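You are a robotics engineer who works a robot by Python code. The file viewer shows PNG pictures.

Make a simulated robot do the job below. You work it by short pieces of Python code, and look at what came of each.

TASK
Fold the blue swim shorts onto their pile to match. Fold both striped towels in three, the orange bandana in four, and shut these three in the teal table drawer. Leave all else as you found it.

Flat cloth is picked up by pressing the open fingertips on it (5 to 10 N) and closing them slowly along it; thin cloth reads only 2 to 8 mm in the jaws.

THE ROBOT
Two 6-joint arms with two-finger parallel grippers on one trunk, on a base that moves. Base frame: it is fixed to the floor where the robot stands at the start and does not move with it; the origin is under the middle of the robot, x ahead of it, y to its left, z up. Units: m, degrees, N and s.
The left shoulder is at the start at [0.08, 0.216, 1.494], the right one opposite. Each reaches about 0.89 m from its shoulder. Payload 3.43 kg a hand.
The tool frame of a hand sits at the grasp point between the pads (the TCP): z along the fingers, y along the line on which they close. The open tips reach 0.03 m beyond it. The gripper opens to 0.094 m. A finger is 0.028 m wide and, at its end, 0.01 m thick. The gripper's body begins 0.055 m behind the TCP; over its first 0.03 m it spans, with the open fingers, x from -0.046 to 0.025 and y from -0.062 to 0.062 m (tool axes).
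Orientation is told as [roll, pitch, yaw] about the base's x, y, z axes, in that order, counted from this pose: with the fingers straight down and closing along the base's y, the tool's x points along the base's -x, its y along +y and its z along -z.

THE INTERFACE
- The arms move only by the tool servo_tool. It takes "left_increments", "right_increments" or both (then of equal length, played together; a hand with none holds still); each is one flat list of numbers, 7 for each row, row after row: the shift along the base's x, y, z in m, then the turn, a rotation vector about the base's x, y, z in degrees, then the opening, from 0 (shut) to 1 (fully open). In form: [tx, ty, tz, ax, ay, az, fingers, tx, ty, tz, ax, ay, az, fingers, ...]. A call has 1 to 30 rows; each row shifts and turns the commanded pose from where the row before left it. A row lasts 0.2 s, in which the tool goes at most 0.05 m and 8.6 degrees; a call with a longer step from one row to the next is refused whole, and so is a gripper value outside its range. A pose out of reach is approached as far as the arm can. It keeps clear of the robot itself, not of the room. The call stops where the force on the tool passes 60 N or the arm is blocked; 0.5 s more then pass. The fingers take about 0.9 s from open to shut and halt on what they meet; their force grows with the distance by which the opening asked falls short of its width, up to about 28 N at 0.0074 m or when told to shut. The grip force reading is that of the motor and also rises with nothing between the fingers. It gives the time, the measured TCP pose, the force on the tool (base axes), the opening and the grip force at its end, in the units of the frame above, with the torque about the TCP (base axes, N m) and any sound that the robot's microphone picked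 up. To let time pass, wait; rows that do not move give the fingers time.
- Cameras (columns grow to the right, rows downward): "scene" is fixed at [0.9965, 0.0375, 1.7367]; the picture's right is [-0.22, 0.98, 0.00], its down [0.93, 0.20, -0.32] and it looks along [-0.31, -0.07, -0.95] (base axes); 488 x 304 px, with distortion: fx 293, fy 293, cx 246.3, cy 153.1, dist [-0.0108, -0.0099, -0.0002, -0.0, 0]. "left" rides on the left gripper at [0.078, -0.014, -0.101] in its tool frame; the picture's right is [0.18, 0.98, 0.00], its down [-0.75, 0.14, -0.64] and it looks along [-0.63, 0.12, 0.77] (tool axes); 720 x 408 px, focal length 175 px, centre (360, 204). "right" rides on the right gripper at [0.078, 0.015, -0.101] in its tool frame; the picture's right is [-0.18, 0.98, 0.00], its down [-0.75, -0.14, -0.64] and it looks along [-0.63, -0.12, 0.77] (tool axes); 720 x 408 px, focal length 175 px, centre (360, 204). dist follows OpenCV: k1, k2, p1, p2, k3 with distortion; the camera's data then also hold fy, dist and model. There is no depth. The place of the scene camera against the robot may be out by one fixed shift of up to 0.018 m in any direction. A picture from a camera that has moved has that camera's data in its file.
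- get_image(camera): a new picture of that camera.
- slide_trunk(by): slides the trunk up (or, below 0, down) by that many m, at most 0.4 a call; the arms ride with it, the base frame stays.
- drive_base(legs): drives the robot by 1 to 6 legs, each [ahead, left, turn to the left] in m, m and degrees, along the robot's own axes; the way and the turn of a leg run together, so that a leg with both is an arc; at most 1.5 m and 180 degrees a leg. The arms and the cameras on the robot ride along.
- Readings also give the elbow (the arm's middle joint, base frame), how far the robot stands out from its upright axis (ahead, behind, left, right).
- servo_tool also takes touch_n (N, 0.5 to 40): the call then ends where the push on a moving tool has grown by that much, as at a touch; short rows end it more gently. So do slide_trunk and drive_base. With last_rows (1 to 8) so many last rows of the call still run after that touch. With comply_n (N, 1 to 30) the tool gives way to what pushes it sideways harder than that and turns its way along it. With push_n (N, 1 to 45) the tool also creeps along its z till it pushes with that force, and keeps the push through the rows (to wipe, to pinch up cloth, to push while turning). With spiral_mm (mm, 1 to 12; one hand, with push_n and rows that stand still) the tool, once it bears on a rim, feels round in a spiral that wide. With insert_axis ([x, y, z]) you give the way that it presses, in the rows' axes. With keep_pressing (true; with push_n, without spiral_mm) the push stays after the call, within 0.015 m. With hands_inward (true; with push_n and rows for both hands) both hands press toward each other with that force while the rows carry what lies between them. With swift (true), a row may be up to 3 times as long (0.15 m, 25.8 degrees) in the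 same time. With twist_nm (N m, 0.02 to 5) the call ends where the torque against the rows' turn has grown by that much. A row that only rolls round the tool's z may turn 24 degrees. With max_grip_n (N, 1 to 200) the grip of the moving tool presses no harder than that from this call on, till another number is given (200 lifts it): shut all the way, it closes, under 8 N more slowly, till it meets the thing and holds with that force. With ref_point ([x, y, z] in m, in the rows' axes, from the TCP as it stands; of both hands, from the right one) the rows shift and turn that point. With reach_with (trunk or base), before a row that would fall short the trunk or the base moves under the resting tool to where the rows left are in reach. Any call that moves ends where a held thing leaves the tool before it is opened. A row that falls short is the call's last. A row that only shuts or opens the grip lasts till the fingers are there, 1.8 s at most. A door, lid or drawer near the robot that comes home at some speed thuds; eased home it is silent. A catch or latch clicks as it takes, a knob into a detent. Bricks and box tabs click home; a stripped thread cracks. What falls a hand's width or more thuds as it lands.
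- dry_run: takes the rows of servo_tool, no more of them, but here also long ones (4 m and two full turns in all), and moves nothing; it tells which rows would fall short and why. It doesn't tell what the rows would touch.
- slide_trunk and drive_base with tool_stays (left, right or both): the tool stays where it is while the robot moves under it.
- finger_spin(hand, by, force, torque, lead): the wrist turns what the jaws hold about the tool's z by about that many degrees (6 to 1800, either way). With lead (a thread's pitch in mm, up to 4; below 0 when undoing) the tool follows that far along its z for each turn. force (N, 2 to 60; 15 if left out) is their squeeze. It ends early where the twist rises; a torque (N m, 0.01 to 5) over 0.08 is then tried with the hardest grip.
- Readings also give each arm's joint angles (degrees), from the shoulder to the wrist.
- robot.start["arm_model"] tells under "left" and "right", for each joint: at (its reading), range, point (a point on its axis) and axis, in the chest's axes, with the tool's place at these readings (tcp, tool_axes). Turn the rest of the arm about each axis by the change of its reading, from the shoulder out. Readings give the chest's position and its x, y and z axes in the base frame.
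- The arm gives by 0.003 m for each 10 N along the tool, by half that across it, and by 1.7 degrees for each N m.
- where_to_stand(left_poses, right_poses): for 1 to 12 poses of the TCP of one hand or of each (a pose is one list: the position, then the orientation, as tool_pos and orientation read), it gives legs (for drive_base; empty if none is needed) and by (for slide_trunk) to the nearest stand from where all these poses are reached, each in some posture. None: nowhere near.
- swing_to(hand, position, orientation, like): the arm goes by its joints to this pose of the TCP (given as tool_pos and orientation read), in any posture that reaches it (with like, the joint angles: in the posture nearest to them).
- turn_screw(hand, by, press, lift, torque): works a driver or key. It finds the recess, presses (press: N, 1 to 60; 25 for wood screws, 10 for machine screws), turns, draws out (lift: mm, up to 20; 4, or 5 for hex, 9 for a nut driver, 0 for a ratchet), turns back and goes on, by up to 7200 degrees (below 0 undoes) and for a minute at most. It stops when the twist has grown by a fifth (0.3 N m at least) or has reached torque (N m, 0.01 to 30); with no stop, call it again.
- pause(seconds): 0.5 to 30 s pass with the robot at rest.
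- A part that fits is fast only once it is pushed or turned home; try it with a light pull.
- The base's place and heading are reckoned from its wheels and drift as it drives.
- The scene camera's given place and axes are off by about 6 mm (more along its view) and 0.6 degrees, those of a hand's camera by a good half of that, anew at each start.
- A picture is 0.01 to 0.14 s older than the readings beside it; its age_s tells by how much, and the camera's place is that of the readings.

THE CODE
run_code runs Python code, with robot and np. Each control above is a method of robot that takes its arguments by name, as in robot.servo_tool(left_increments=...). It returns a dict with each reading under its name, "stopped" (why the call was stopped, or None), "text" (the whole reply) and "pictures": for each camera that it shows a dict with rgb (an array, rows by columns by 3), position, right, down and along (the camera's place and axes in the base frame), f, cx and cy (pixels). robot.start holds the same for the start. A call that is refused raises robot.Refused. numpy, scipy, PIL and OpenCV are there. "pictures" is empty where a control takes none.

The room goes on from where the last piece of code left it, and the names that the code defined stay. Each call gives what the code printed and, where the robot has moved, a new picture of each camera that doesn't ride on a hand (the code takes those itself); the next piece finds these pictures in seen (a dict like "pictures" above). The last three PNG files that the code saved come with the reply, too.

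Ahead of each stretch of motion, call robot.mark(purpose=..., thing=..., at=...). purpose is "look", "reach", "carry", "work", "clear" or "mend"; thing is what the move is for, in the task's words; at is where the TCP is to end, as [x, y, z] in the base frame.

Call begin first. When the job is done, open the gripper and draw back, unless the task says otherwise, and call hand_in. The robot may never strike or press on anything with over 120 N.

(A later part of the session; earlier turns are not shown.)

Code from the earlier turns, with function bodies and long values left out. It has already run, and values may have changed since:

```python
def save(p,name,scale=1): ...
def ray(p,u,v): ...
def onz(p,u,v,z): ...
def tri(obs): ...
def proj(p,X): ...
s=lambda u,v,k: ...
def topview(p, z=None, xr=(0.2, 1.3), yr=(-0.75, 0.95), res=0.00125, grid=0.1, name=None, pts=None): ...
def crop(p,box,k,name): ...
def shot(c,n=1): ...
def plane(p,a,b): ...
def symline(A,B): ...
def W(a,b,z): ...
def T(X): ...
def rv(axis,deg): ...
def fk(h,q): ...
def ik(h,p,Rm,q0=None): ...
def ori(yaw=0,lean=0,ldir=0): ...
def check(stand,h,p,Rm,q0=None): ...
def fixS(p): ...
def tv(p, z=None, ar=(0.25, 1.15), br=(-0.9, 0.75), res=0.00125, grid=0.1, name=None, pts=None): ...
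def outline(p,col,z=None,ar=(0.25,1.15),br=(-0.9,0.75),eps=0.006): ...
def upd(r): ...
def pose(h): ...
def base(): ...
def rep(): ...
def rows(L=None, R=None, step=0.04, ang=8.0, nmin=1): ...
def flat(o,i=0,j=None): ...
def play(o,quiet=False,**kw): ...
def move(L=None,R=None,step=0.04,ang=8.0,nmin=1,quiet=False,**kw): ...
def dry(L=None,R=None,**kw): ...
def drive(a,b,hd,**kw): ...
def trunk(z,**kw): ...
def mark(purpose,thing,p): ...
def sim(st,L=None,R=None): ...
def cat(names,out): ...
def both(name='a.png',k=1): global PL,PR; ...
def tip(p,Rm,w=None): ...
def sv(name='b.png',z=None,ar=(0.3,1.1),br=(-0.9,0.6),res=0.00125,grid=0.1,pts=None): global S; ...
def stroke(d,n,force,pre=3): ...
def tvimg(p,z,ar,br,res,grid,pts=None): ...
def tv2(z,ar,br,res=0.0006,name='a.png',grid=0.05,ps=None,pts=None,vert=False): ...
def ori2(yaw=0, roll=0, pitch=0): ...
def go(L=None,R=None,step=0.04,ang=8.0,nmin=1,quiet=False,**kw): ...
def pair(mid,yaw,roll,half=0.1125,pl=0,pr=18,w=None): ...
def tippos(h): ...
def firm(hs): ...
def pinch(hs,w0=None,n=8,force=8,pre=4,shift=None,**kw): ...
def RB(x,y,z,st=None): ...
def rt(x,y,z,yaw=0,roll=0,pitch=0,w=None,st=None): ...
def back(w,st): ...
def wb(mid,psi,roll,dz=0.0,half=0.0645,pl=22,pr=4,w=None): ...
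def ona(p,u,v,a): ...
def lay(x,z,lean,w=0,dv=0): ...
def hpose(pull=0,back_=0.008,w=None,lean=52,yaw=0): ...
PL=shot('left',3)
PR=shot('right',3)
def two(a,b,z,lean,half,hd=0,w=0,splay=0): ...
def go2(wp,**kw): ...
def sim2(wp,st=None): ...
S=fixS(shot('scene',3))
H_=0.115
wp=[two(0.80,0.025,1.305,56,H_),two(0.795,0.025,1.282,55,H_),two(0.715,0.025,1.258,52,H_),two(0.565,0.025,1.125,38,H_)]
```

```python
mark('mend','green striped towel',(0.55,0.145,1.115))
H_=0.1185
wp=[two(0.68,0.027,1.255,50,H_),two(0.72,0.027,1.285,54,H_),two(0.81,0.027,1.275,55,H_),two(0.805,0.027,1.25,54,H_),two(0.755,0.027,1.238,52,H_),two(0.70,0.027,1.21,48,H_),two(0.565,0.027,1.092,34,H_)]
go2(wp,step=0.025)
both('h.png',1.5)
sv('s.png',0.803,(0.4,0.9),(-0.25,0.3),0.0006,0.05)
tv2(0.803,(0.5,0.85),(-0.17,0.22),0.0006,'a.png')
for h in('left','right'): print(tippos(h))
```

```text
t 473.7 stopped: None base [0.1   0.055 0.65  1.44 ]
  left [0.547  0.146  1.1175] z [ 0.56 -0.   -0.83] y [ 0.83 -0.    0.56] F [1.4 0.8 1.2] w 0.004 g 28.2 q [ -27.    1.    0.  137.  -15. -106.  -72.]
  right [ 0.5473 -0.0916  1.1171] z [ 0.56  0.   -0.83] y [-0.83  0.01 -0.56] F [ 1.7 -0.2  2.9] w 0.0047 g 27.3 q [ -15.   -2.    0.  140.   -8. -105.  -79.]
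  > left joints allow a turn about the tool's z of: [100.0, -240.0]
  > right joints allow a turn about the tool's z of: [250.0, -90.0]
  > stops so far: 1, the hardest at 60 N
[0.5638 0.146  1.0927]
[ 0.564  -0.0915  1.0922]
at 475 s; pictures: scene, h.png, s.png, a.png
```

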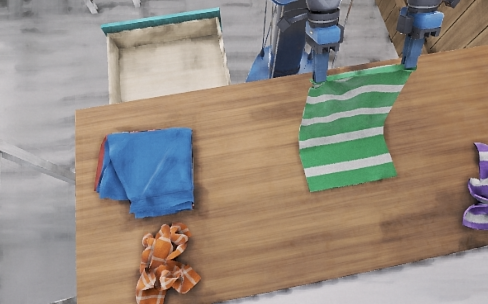

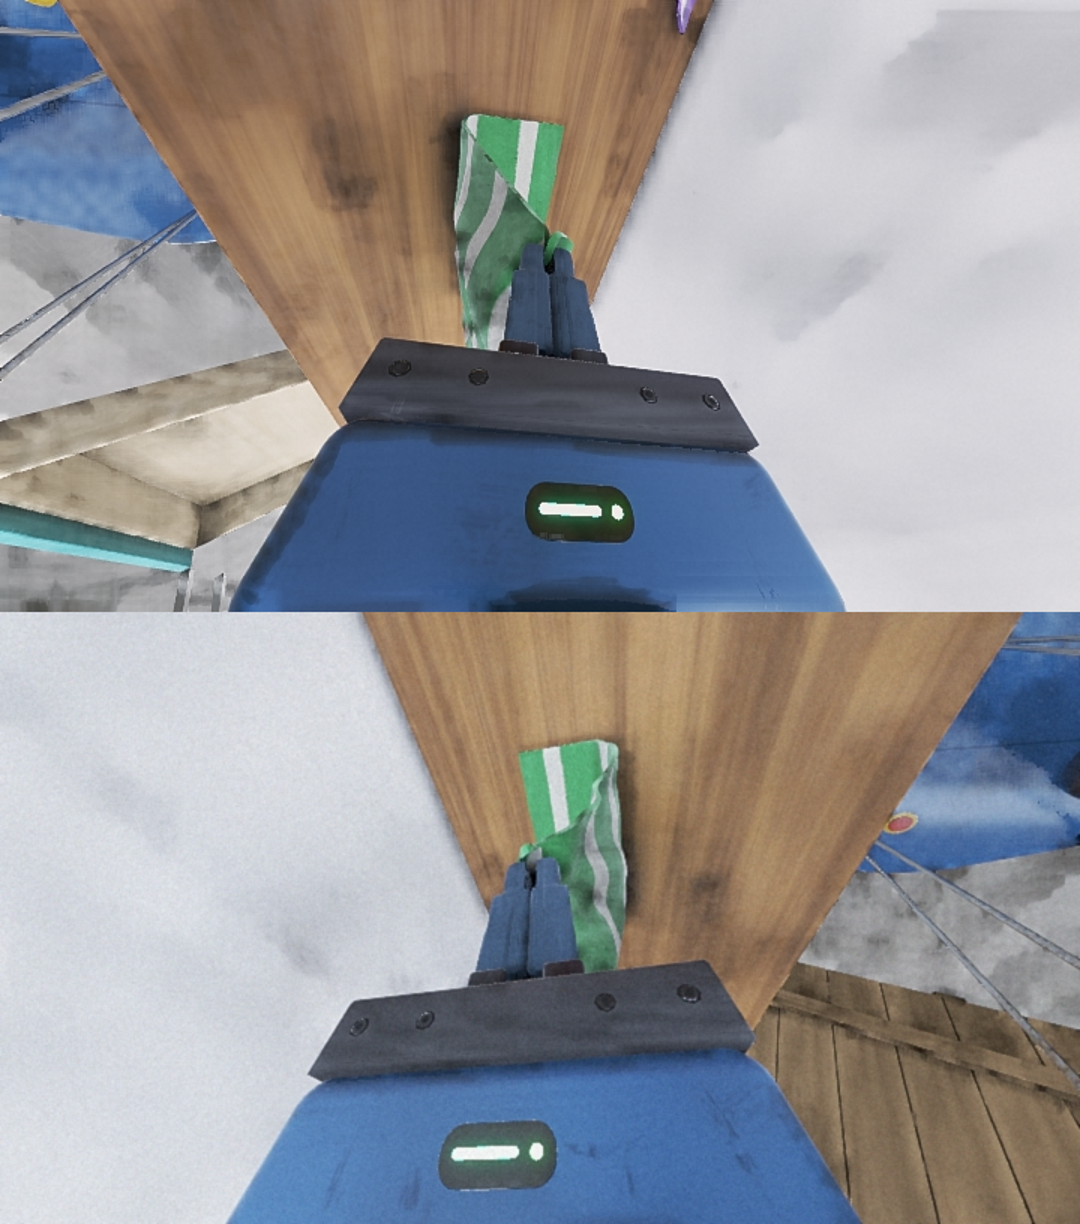

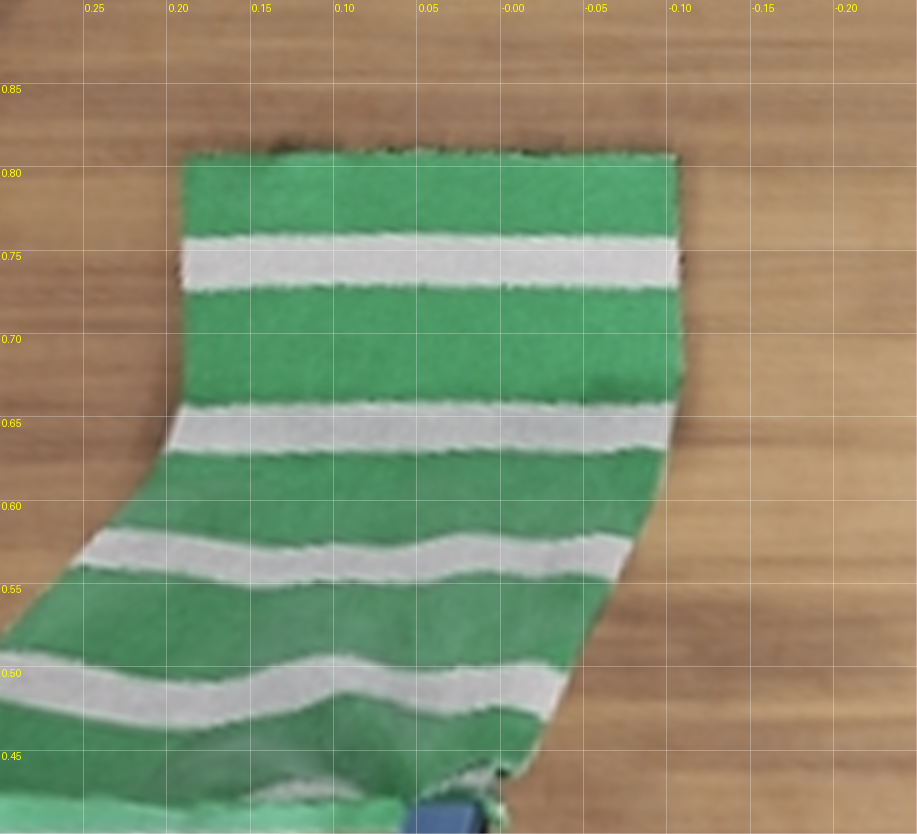

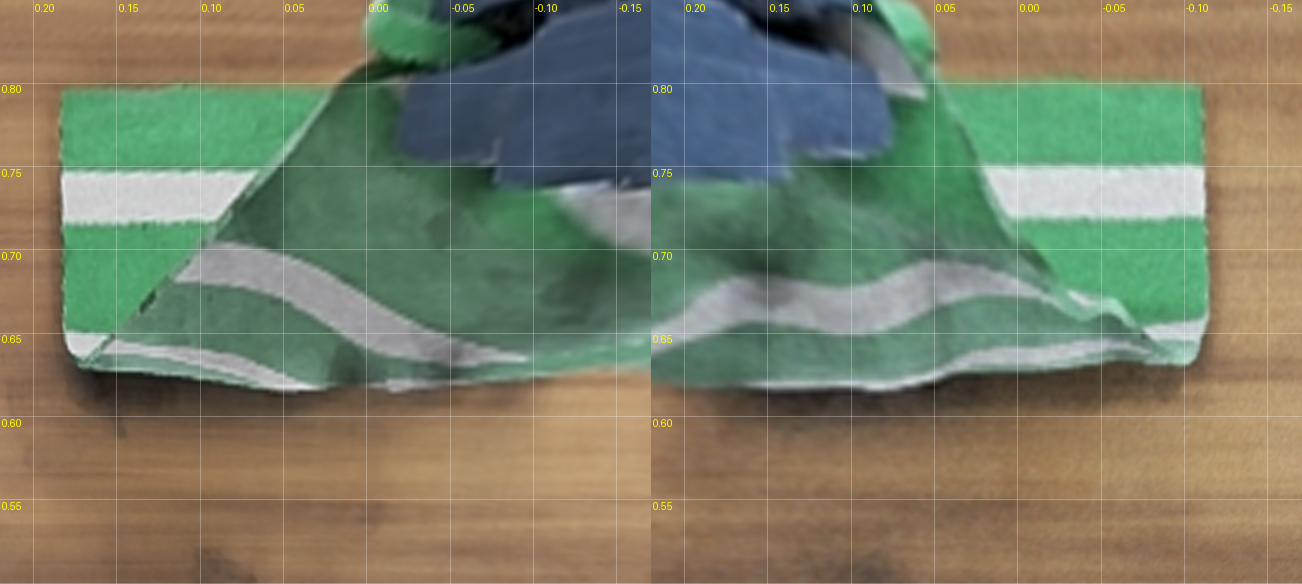

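```python
mark('work','green striped towel',(0.91,0.15,0.84))
b0=base(); drive(b0[0]+0.075,b0[1]+0.006,b0[2])
wp=[two(0.77,0.035,0.965,30,H_)]
go2(wp,step=0.022)
trunk(1.37,tool_stays='both')
both('h.png',1.5)
sv('s.png',0.808,(0.5,1.0),(-0.25,0.3),0.0006,0.05)
tv2(0.808,(0.55,0.9),(-0.17,0.22),0.0006,'a.png')
for h in('left','right'): print(tippos(h))
```

```text
t 477.4 stopped: None base [0.174 0.061 0.25  1.44 ]
  left [0.6217 0.1507 1.1166] z [ 0.56 -0.   -0.83] y [ 0.83 -0.01  0.56] F [1.6 2.6 1. ] w 0.004 g 27.7 q [ -27.    1.    0.  137.  -15. -106.  -72.]
  right [ 0.6216 -0.0868  1.1165] z [ 0.56 -0.   -0.83] y [-0.83  0.01 -0.56] F [0.4 1.5 0.7] w 0.0047 g 28.1 q [ -15.   -2.    0.  140.   -8. -105.  -79.]
  > stops so far: 1, the hardest at 60 N
t 480.0 stopped: None base [0.173 0.061 0.25  1.44 ]
  left [0.7531 0.1537 0.9918] z [ 0.5   0.   -0.87] y [ 0.87 -0.    0.5 ] F [0.3 1.4 1.7] w 0.004 g 28.2 q [-18.  11.   0.  99.  -9. -82. -74.]
  right [ 0.7534 -0.083   0.9925] z [ 0.5   0.   -0.86] y [-0.86  0.01 -0.5 ] F [-0.3  1.4  2. ] w 0.0047 g 27.1 q [-10.   9.   0. 102.  -5. -82. -80.]
  > left joints allow a turn about the tool's z of: [90.0, -240.0]
  > right joints allow a turn about the tool's z of: [250.0, -90.0]
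  > stops so far: 1, the hardest at 60 N
t 481.9 stopped: None base [0.173 0.061 0.25  1.37 ]
  left [0.7535 0.1533 0.9914] z [ 0.5   0.   -0.87] y [ 0.87 -0.    0.5 ] F [0.4 1.2 0.8] w 0.004 g 27.8 q [-18.  15.   0. 107.  -9. -93. -76.]
  right [ 0.754  -0.0829  0.9921] z [ 0.5  -0.   -0.86] y [-0.86  0.   -0.5 ] F [0.9 0.4 1. ] w 0.0047 g 28.1 q [-10.  13.   0. 110.  -5. -94. -81.]
  > stops so far: 1, the hardest at 60 N
[0.7686 0.1534 0.9654]
[ 0.7691 -0.0829  0.9662]
at 482 s; pictures: scene, h.png, s.png, a.png
```

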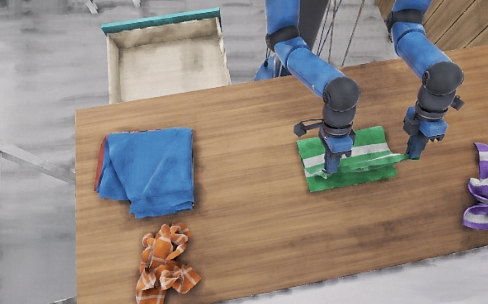

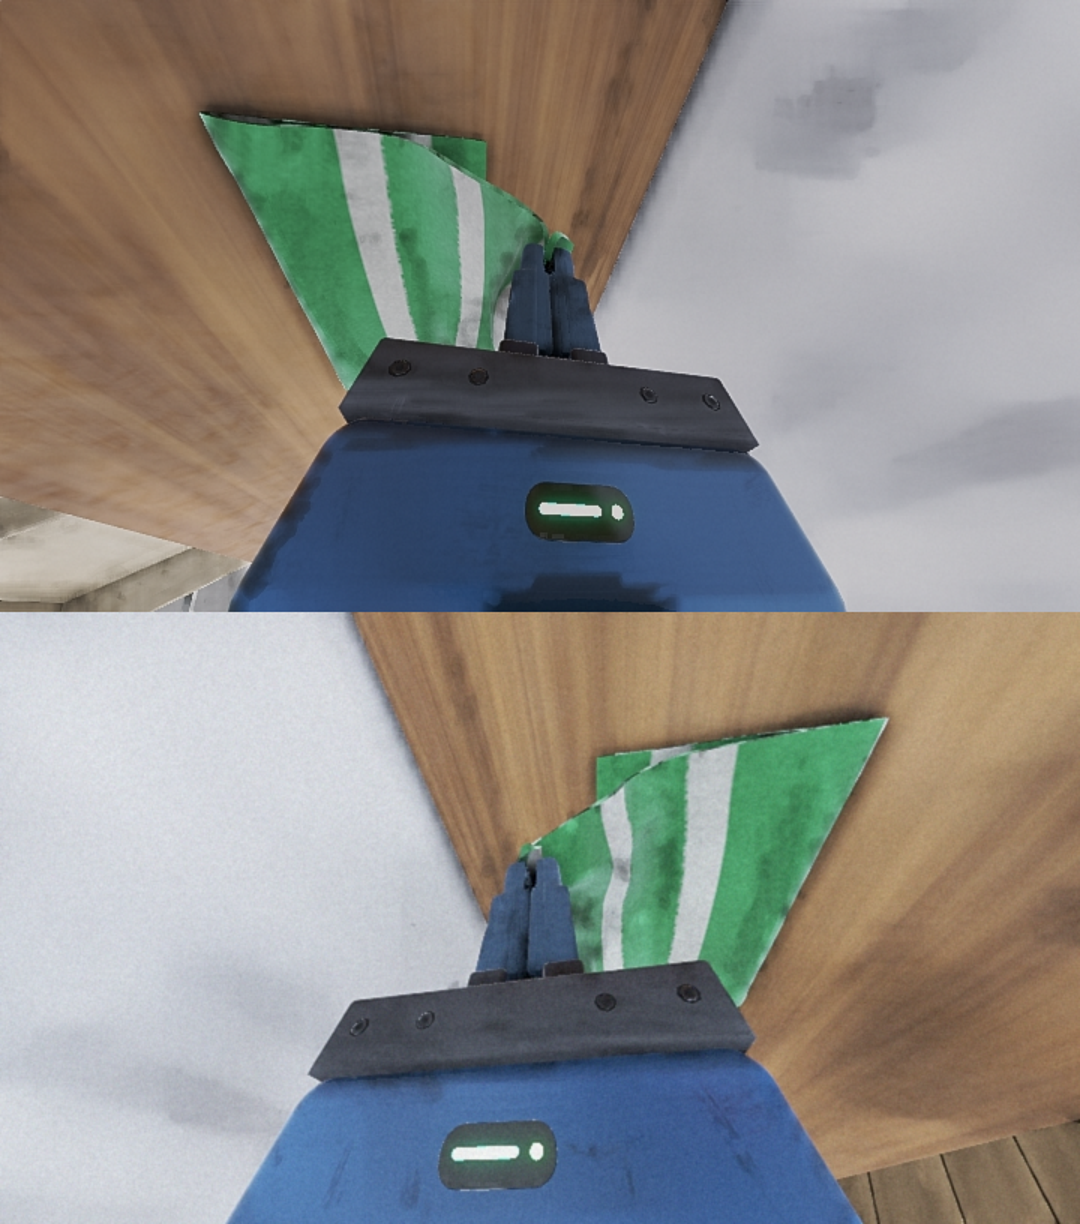

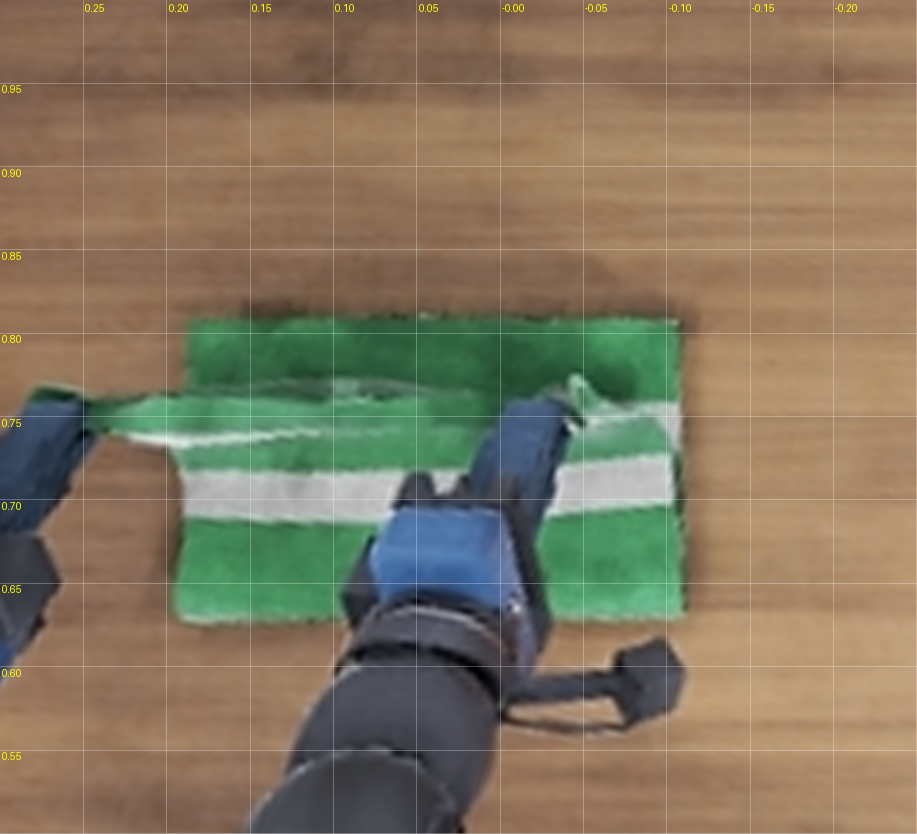

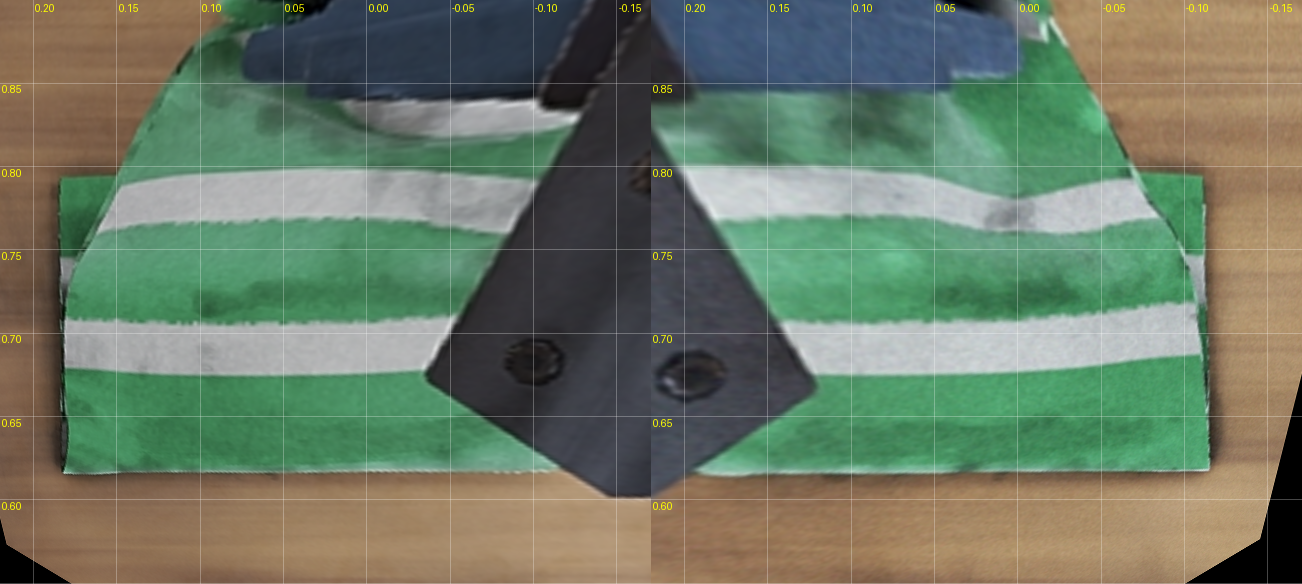

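```python
wp=[two(0.872,0.036,0.945,36,H_)]
go2(wp,step=0.018)
both('h.png',1.5)
sv('s.png',0.808,(0.5,1.0),(-0.25,0.3),0.0006,0.05)
tv2(0.806,(0.55,0.9),(-0.17,0.22),0.0006,'a.png')
for h in('left','right'): print(tippos(h))
```

```text
t 483.7 stopped: None base [0.173 0.061 0.25  1.37 ]
  left [0.854  0.1551 0.9689] z [ 0.58 -0.   -0.81] y [ 0.81 -0.    0.58] F [1.5 1.3 1.4] w 0.004 g 27.3 q [-14.  25.   0.  85.  -8. -76. -76.]
  right [ 0.8537 -0.0827  0.9689] z [ 0.58 -0.   -0.81] y [-0.81 -0.01 -0.58] F [0.3 0.5 1.8] w 0.0047 g 28.1 q [ -8.  23.   0.  88.  -5. -77. -82.]
  > left joints allow a turn about the tool's z of: [90.0, -240.0]
  > right joints allow a turn about the tool's z of: [250.0, -90.0]
  > stops so far: 1, the hardest at 60 N
[0.8716 0.155  0.9446]
[ 0.8712 -0.0827  0.9445]
at 484 s; pictures: scene, h.png, s.png, a.png
```

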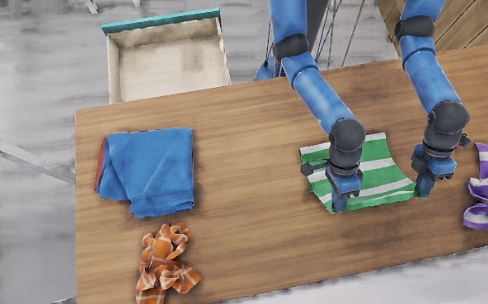

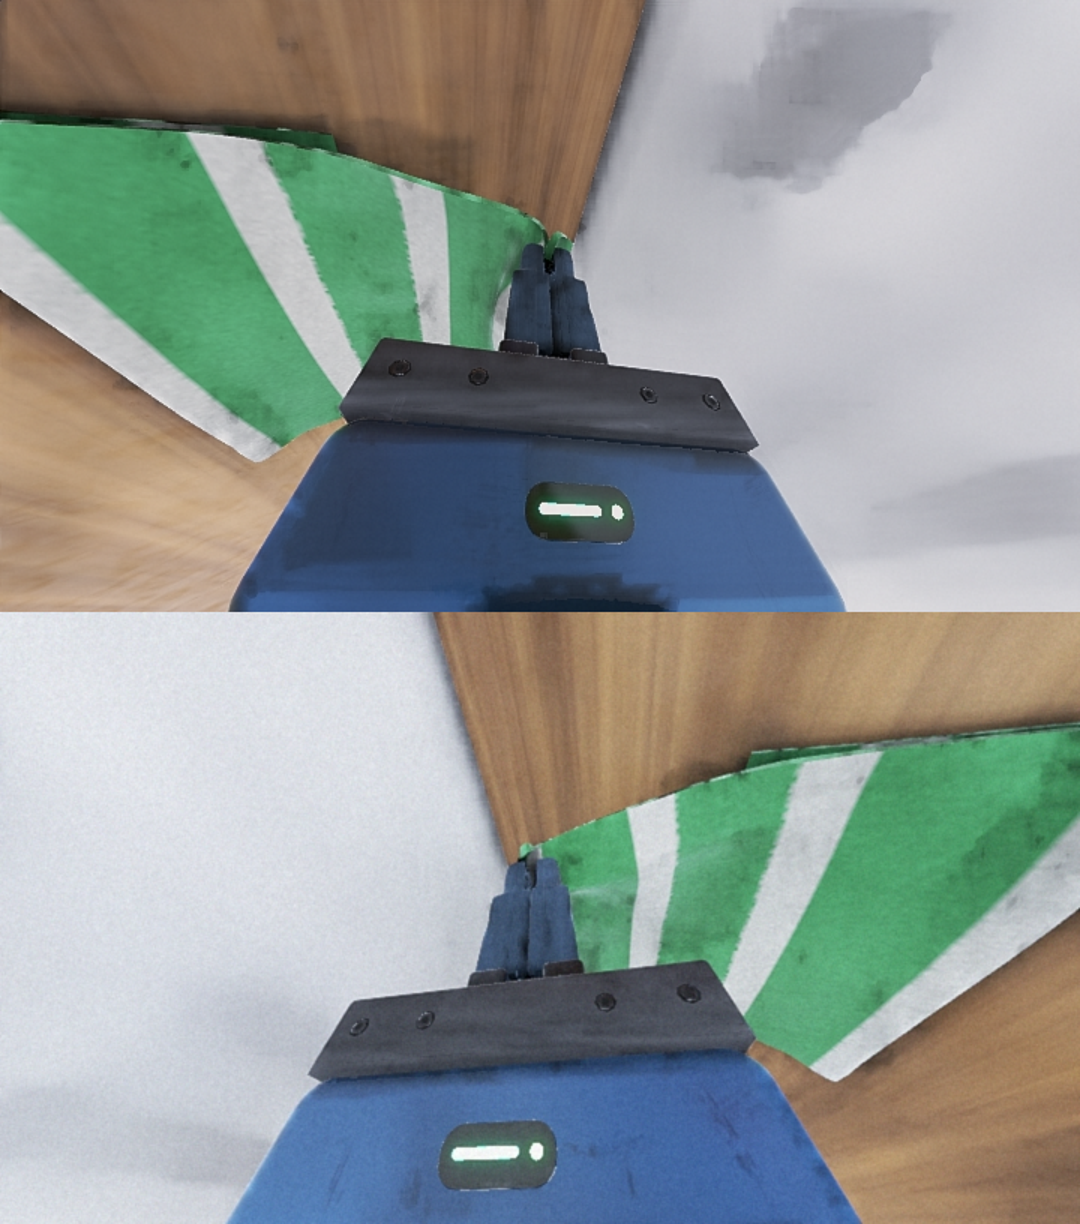

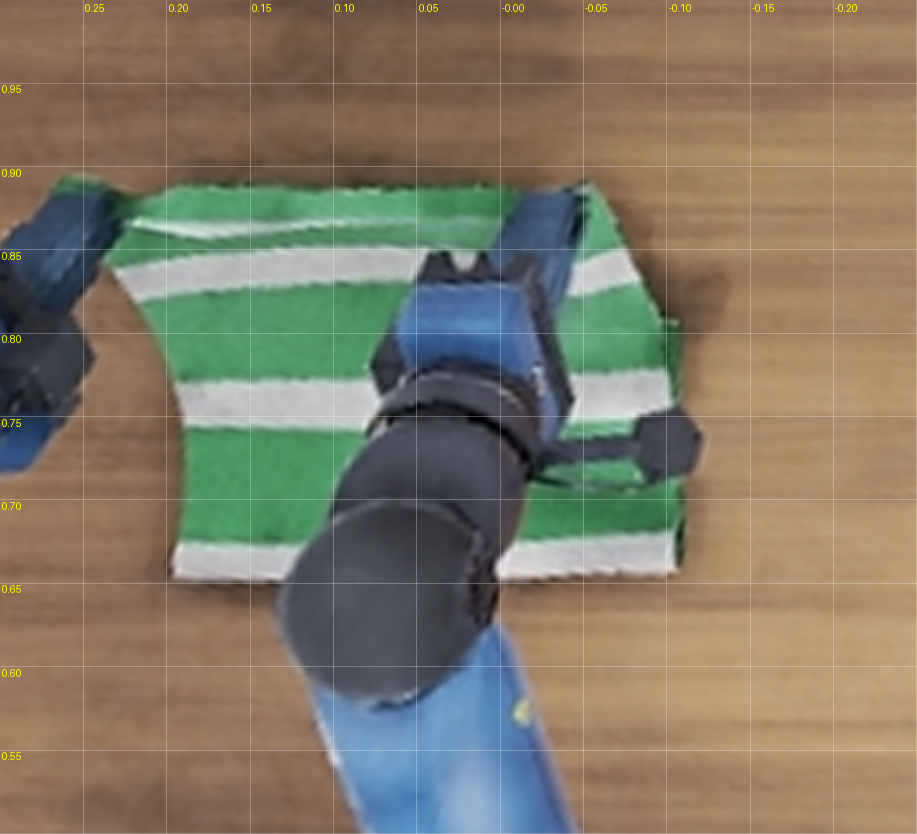

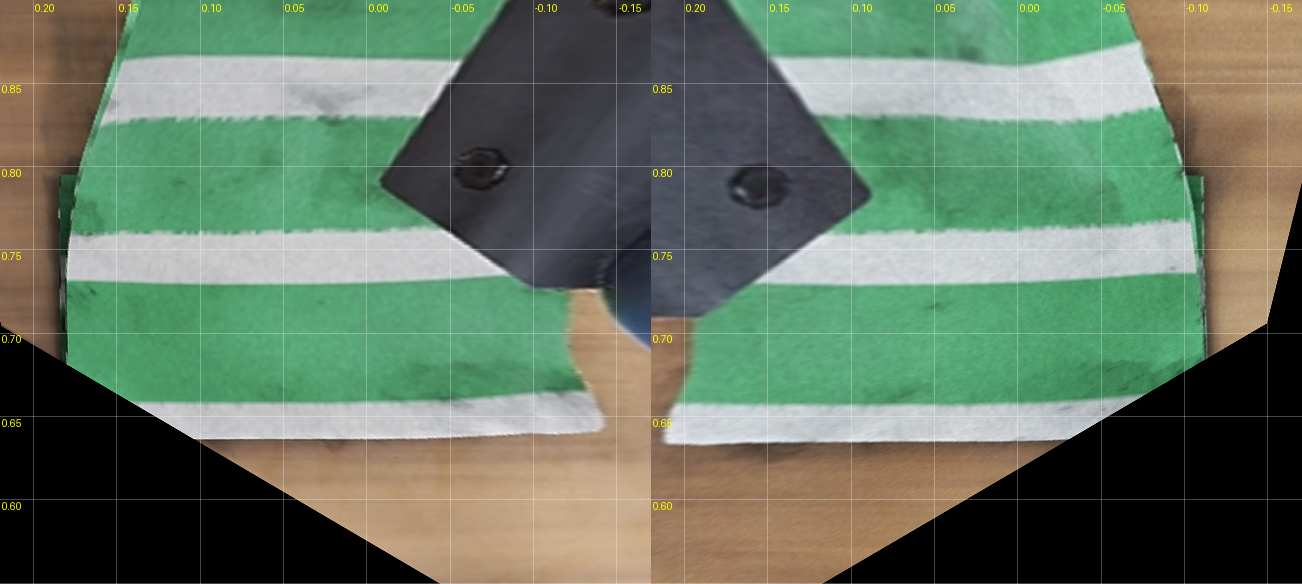

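```python
wp=[two(0.905,0.036,0.875,38,H_),two(0.926,0.036,0.816,40,H_)]
sim2(wp+[two(0.94,0.036,0.826,42,H_,w=0.04),two(0.812,0.036,0.81,0,0.1275,w=0.07)])
go2(wp,step=0.018,quiet=True)
mark('reach','green striped towel',(0.812,0.164,0.84))
wp=[two(0.936,0.036,0.828,42,H_,w=0.035),two(0.925,0.036,0.87,38,H_,w=0.045),two(0.812,0.036,0.88,3,0.1275,w=0.07)]
go2(wp,step=0.03,nmin=3)
both('h.png',1.5)
sv('s.png',0.806,(0.5,1.05),(-0.25,0.3),0.0006,0.05)
tv2(0.806,(0.6,1.02),(-0.17,0.22),0.0006,'a.png')
```

```text
left [0.887 0.154 0.899] [-14.  28.   0.  67. -10. -58. -74.] err 0.0 elbow [0.45 0.23 1.07]
left [0.907 0.154 0.839] [-13.  34.   0.  46. -13. -41. -70.] err 0.0 elbow [0.48 0.22 1.09]
left [0.92  0.154 0.848] [-13.  35.   0.  44. -14. -39. -69.] err 0.0 elbow [0.49 0.22 1.1 ]
left [0.812 0.164 0.84 ] [-12.  40.   0.  44.   0. -84. -79.] err 0.0 elbow [0.51 0.23 1.11]
right [ 0.887 -0.082  0.899] [ -8.  26.   0.  71.  -6. -59. -81.] err 0.0 elbow [ 0.44 -0.13  1.06]
right [ 0.907 -0.082  0.839] [ -8.  31.   0.  51.  -7. -42. -78.] err 0.0 elbow [ 0.47 -0.12  1.08]
right [ 0.92  -0.082  0.848] [ -7.  32.   0.  49.  -8. -40. -78.] err 0.0 elbow [ 0.48 -0.12  1.08]
right [ 0.812 -0.092  0.84 ] [ -6.  37.   0.  49.   0. -86. -84.] err 0.0 elbow [ 0.5  -0.13  1.1 ]
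t 489.5 stopped: None base [0.173 0.061 0.25  1.37 ]
  left [0.8106 0.1644 0.9103] z [ 0.05 -0.   -1.  ] y [ 1.   -0.    0.05] F [-0.4  1.2  0. ] w 0.0706 g 0.0 q [-12.  36.   0.  64.  -0. -97. -79.]
  right [ 0.81   -0.0917  0.91  ] z [ 0.05  0.01 -1.  ] y [-1.   -0.   -0.05] F [1.1 0.6 0. ] w 0.0706 g 0.0 q [ -6.  33.   0.  68.   0. -98. -84.]
  > left joints allow a turn about the tool's z of: [90.0, -250.0]
  > right joints allow a turn about the tool's z of: [250.0, -80.0]
  > stops so far: 1, the hardest at 60 N
at 489 s; pictures: scene, h.png, s.png, a.png
```

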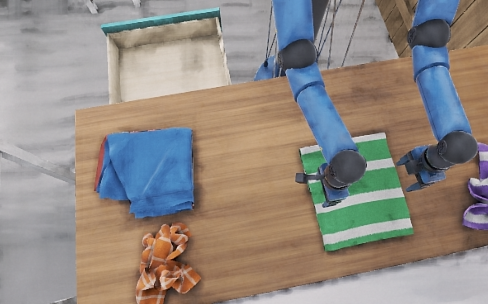

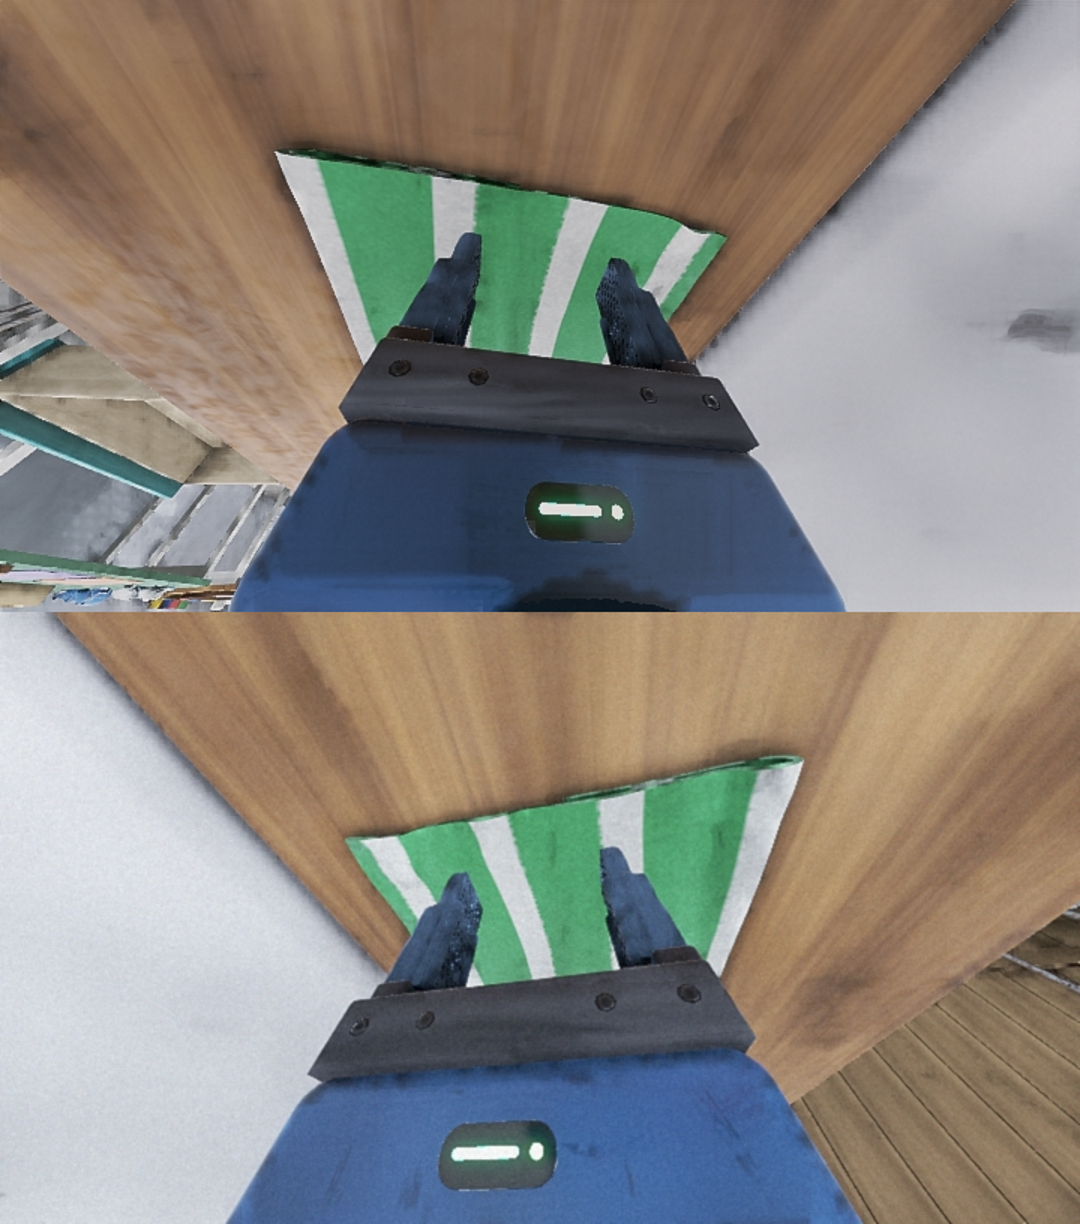

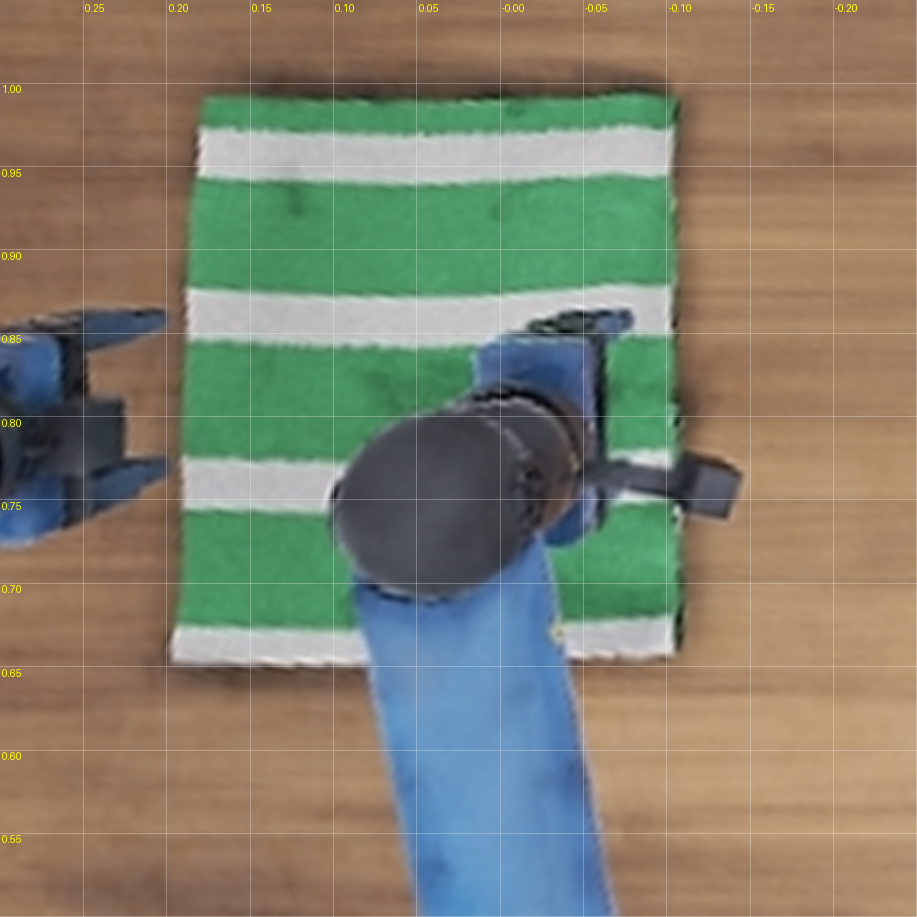

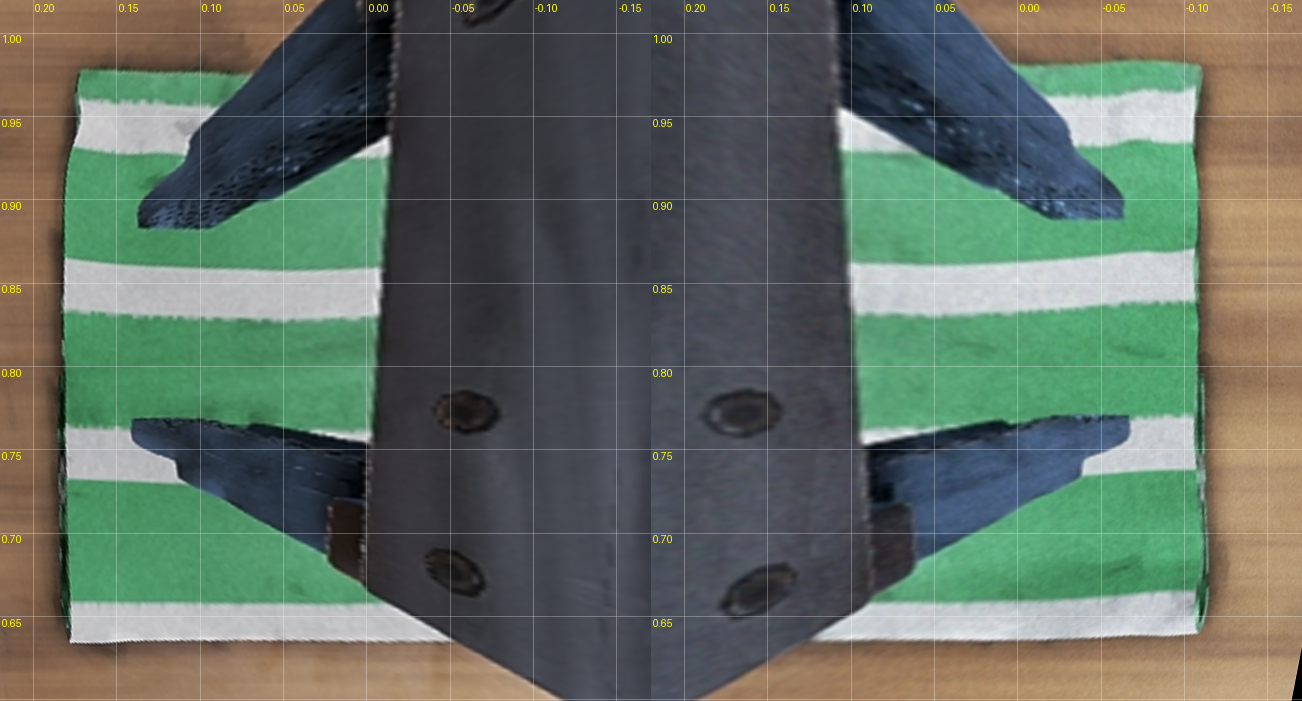

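```python
L=[tip((0.810,0.163,0.811),ori2(-90,0,0),0.072)];R=[tip((0.813,-0.090,0.810),ori2(90,0,0),0.072)]
go(L,R,nmin=3,quiet=True)
pinch(['left','right'],n=9,force=8,pre=3)
both('a.png',1.5)
mark('carry','green striped towel',(0.15,-0.40,0.69))
wp=[two(0.811,0.0365,0.84,0,0.1255),two(0.78,0.0365,0.99,22,0.1245,splay=-8)]
go2(wp,step=0.025,nmin=2)
both('h.png',1.5)
```

```text
t 495.6 stopped: stopped in row 11 (left hand): the held thing left the tool; the commanded pose is now the measured one base [0.173 0.061 0.25  1.37 ]
  left [0.8108 0.1628 0.837 ] z [-0. -0. -1.] y [ 1.  0. -0.] F [-0.7  1.2  4. ] w 0.0076 g 5.5 q [-12.  40.   0.  43.   0. -83. -78.]
  right [ 0.8139 -0.0896  0.8369] z [-0.01 -0.   -1.  ] y [-1.   -0.    0.01] F [ 1.6 -0.   3.9] w 0.0079 g 5.7 q [ -6.  38.   0.  46.  -0. -85. -83.]
  > left joints allow a turn about the tool's z of: [90.0, -250.0]
  > right joints allow a turn about the tool's z of: [250.0, -80.0]
  > stops so far: 1, the hardest at 60 N
  > stopped in row 11 (left hand): the held thing left the tool; the commanded pose is now the measured one
t 498.1 stopped: None base [0.173 0.061 0.25  1.37 ]
  left [0.7691 0.1568 1.016 ] z [ 0.37  0.14 -0.92] y [0.93 0.   0.37] F [1.  2.1 0. ] w 0.0043 g 28.0 q [ -19.   24.    0.  100.  -15. -106.  -76.]
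  right [ 0.7689 -0.084   1.0145] z [ 0.36 -0.14 -0.92] y [-0.93  0.   -0.37] F [-0.9  0.2  0.9] w 0.0043 g 28.0 q [ -12.   22.    0.  103.  -13. -106.  -81.]
  > left joints allow a turn about the tool's z of: [90.0, -240.0]
  > right joints allow a turn about the tool's z of: [250.0, -90.0]
  > stops so far: 1, the hardest at 60 N
at 499 s; pictures: scene, a.png, h.png
```

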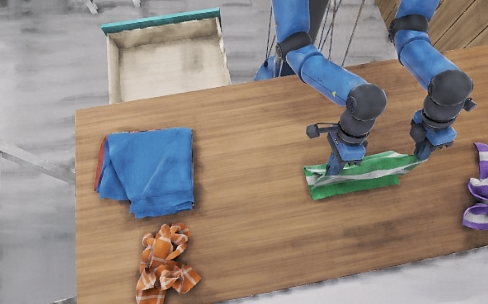

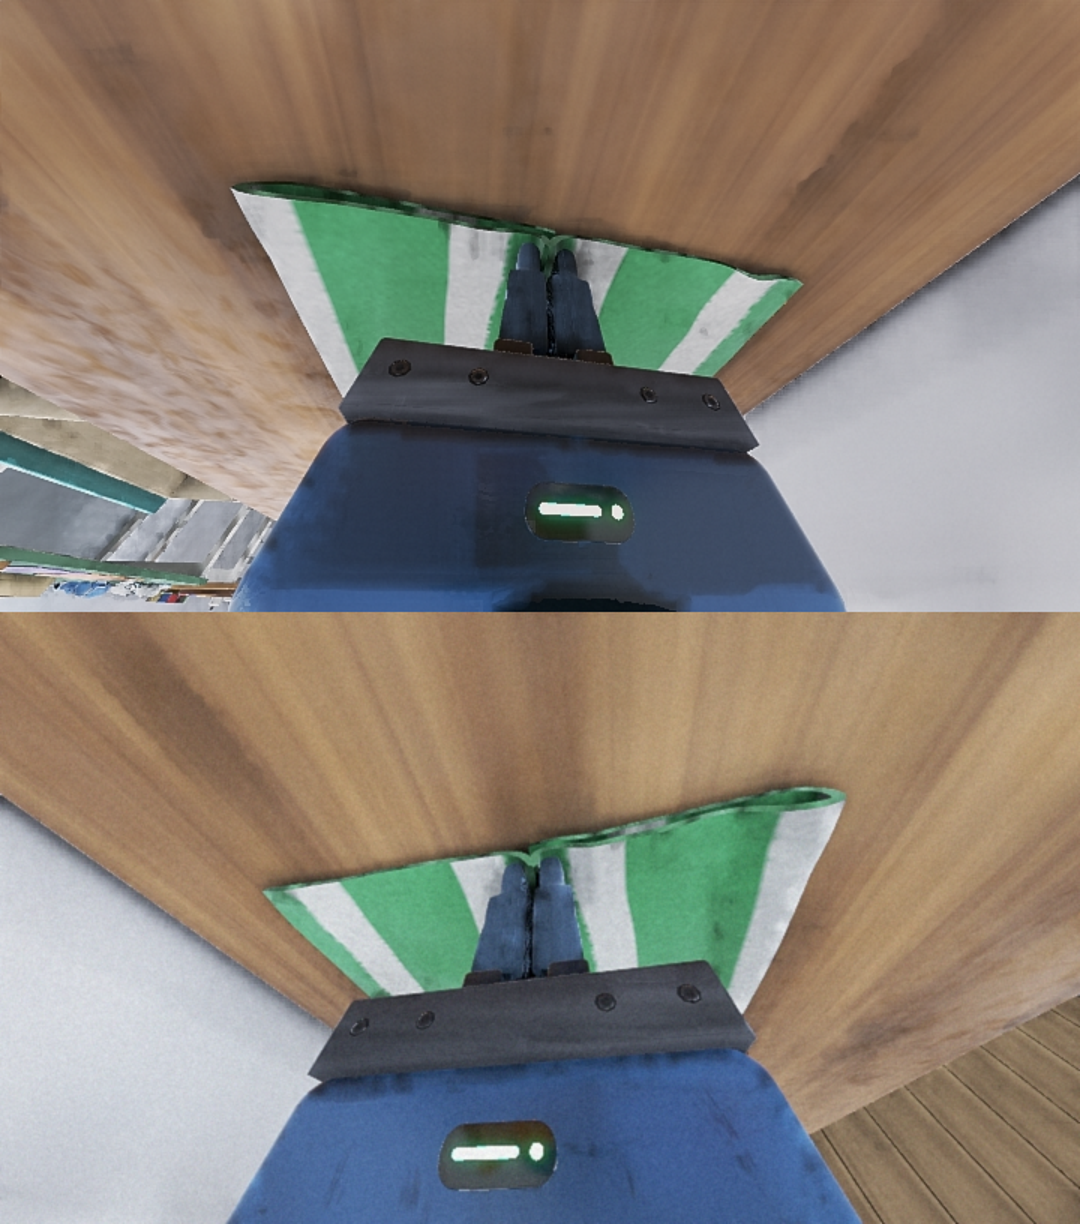

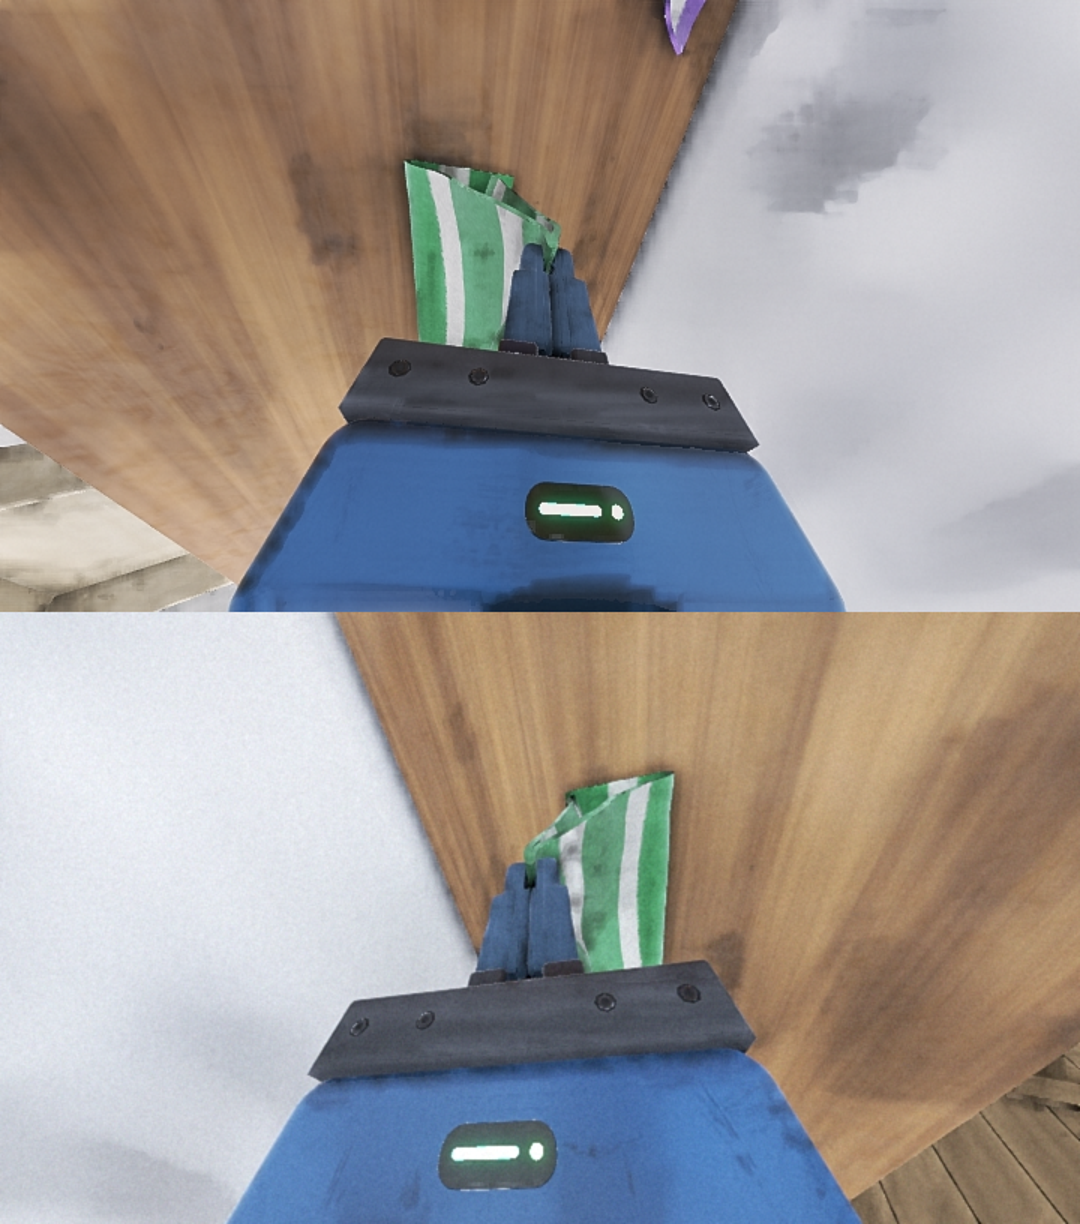

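```python
S=fixS(shot('scene',3))
crop(PR,(330,90,470,240),7,'a.png');crop(PL,(255,90,395,240),7,'b.png');crop(S,(290,130,440,215),7,'c.png')
```

```text
at 500 s; pictures: a.png, b.png, c.png
```

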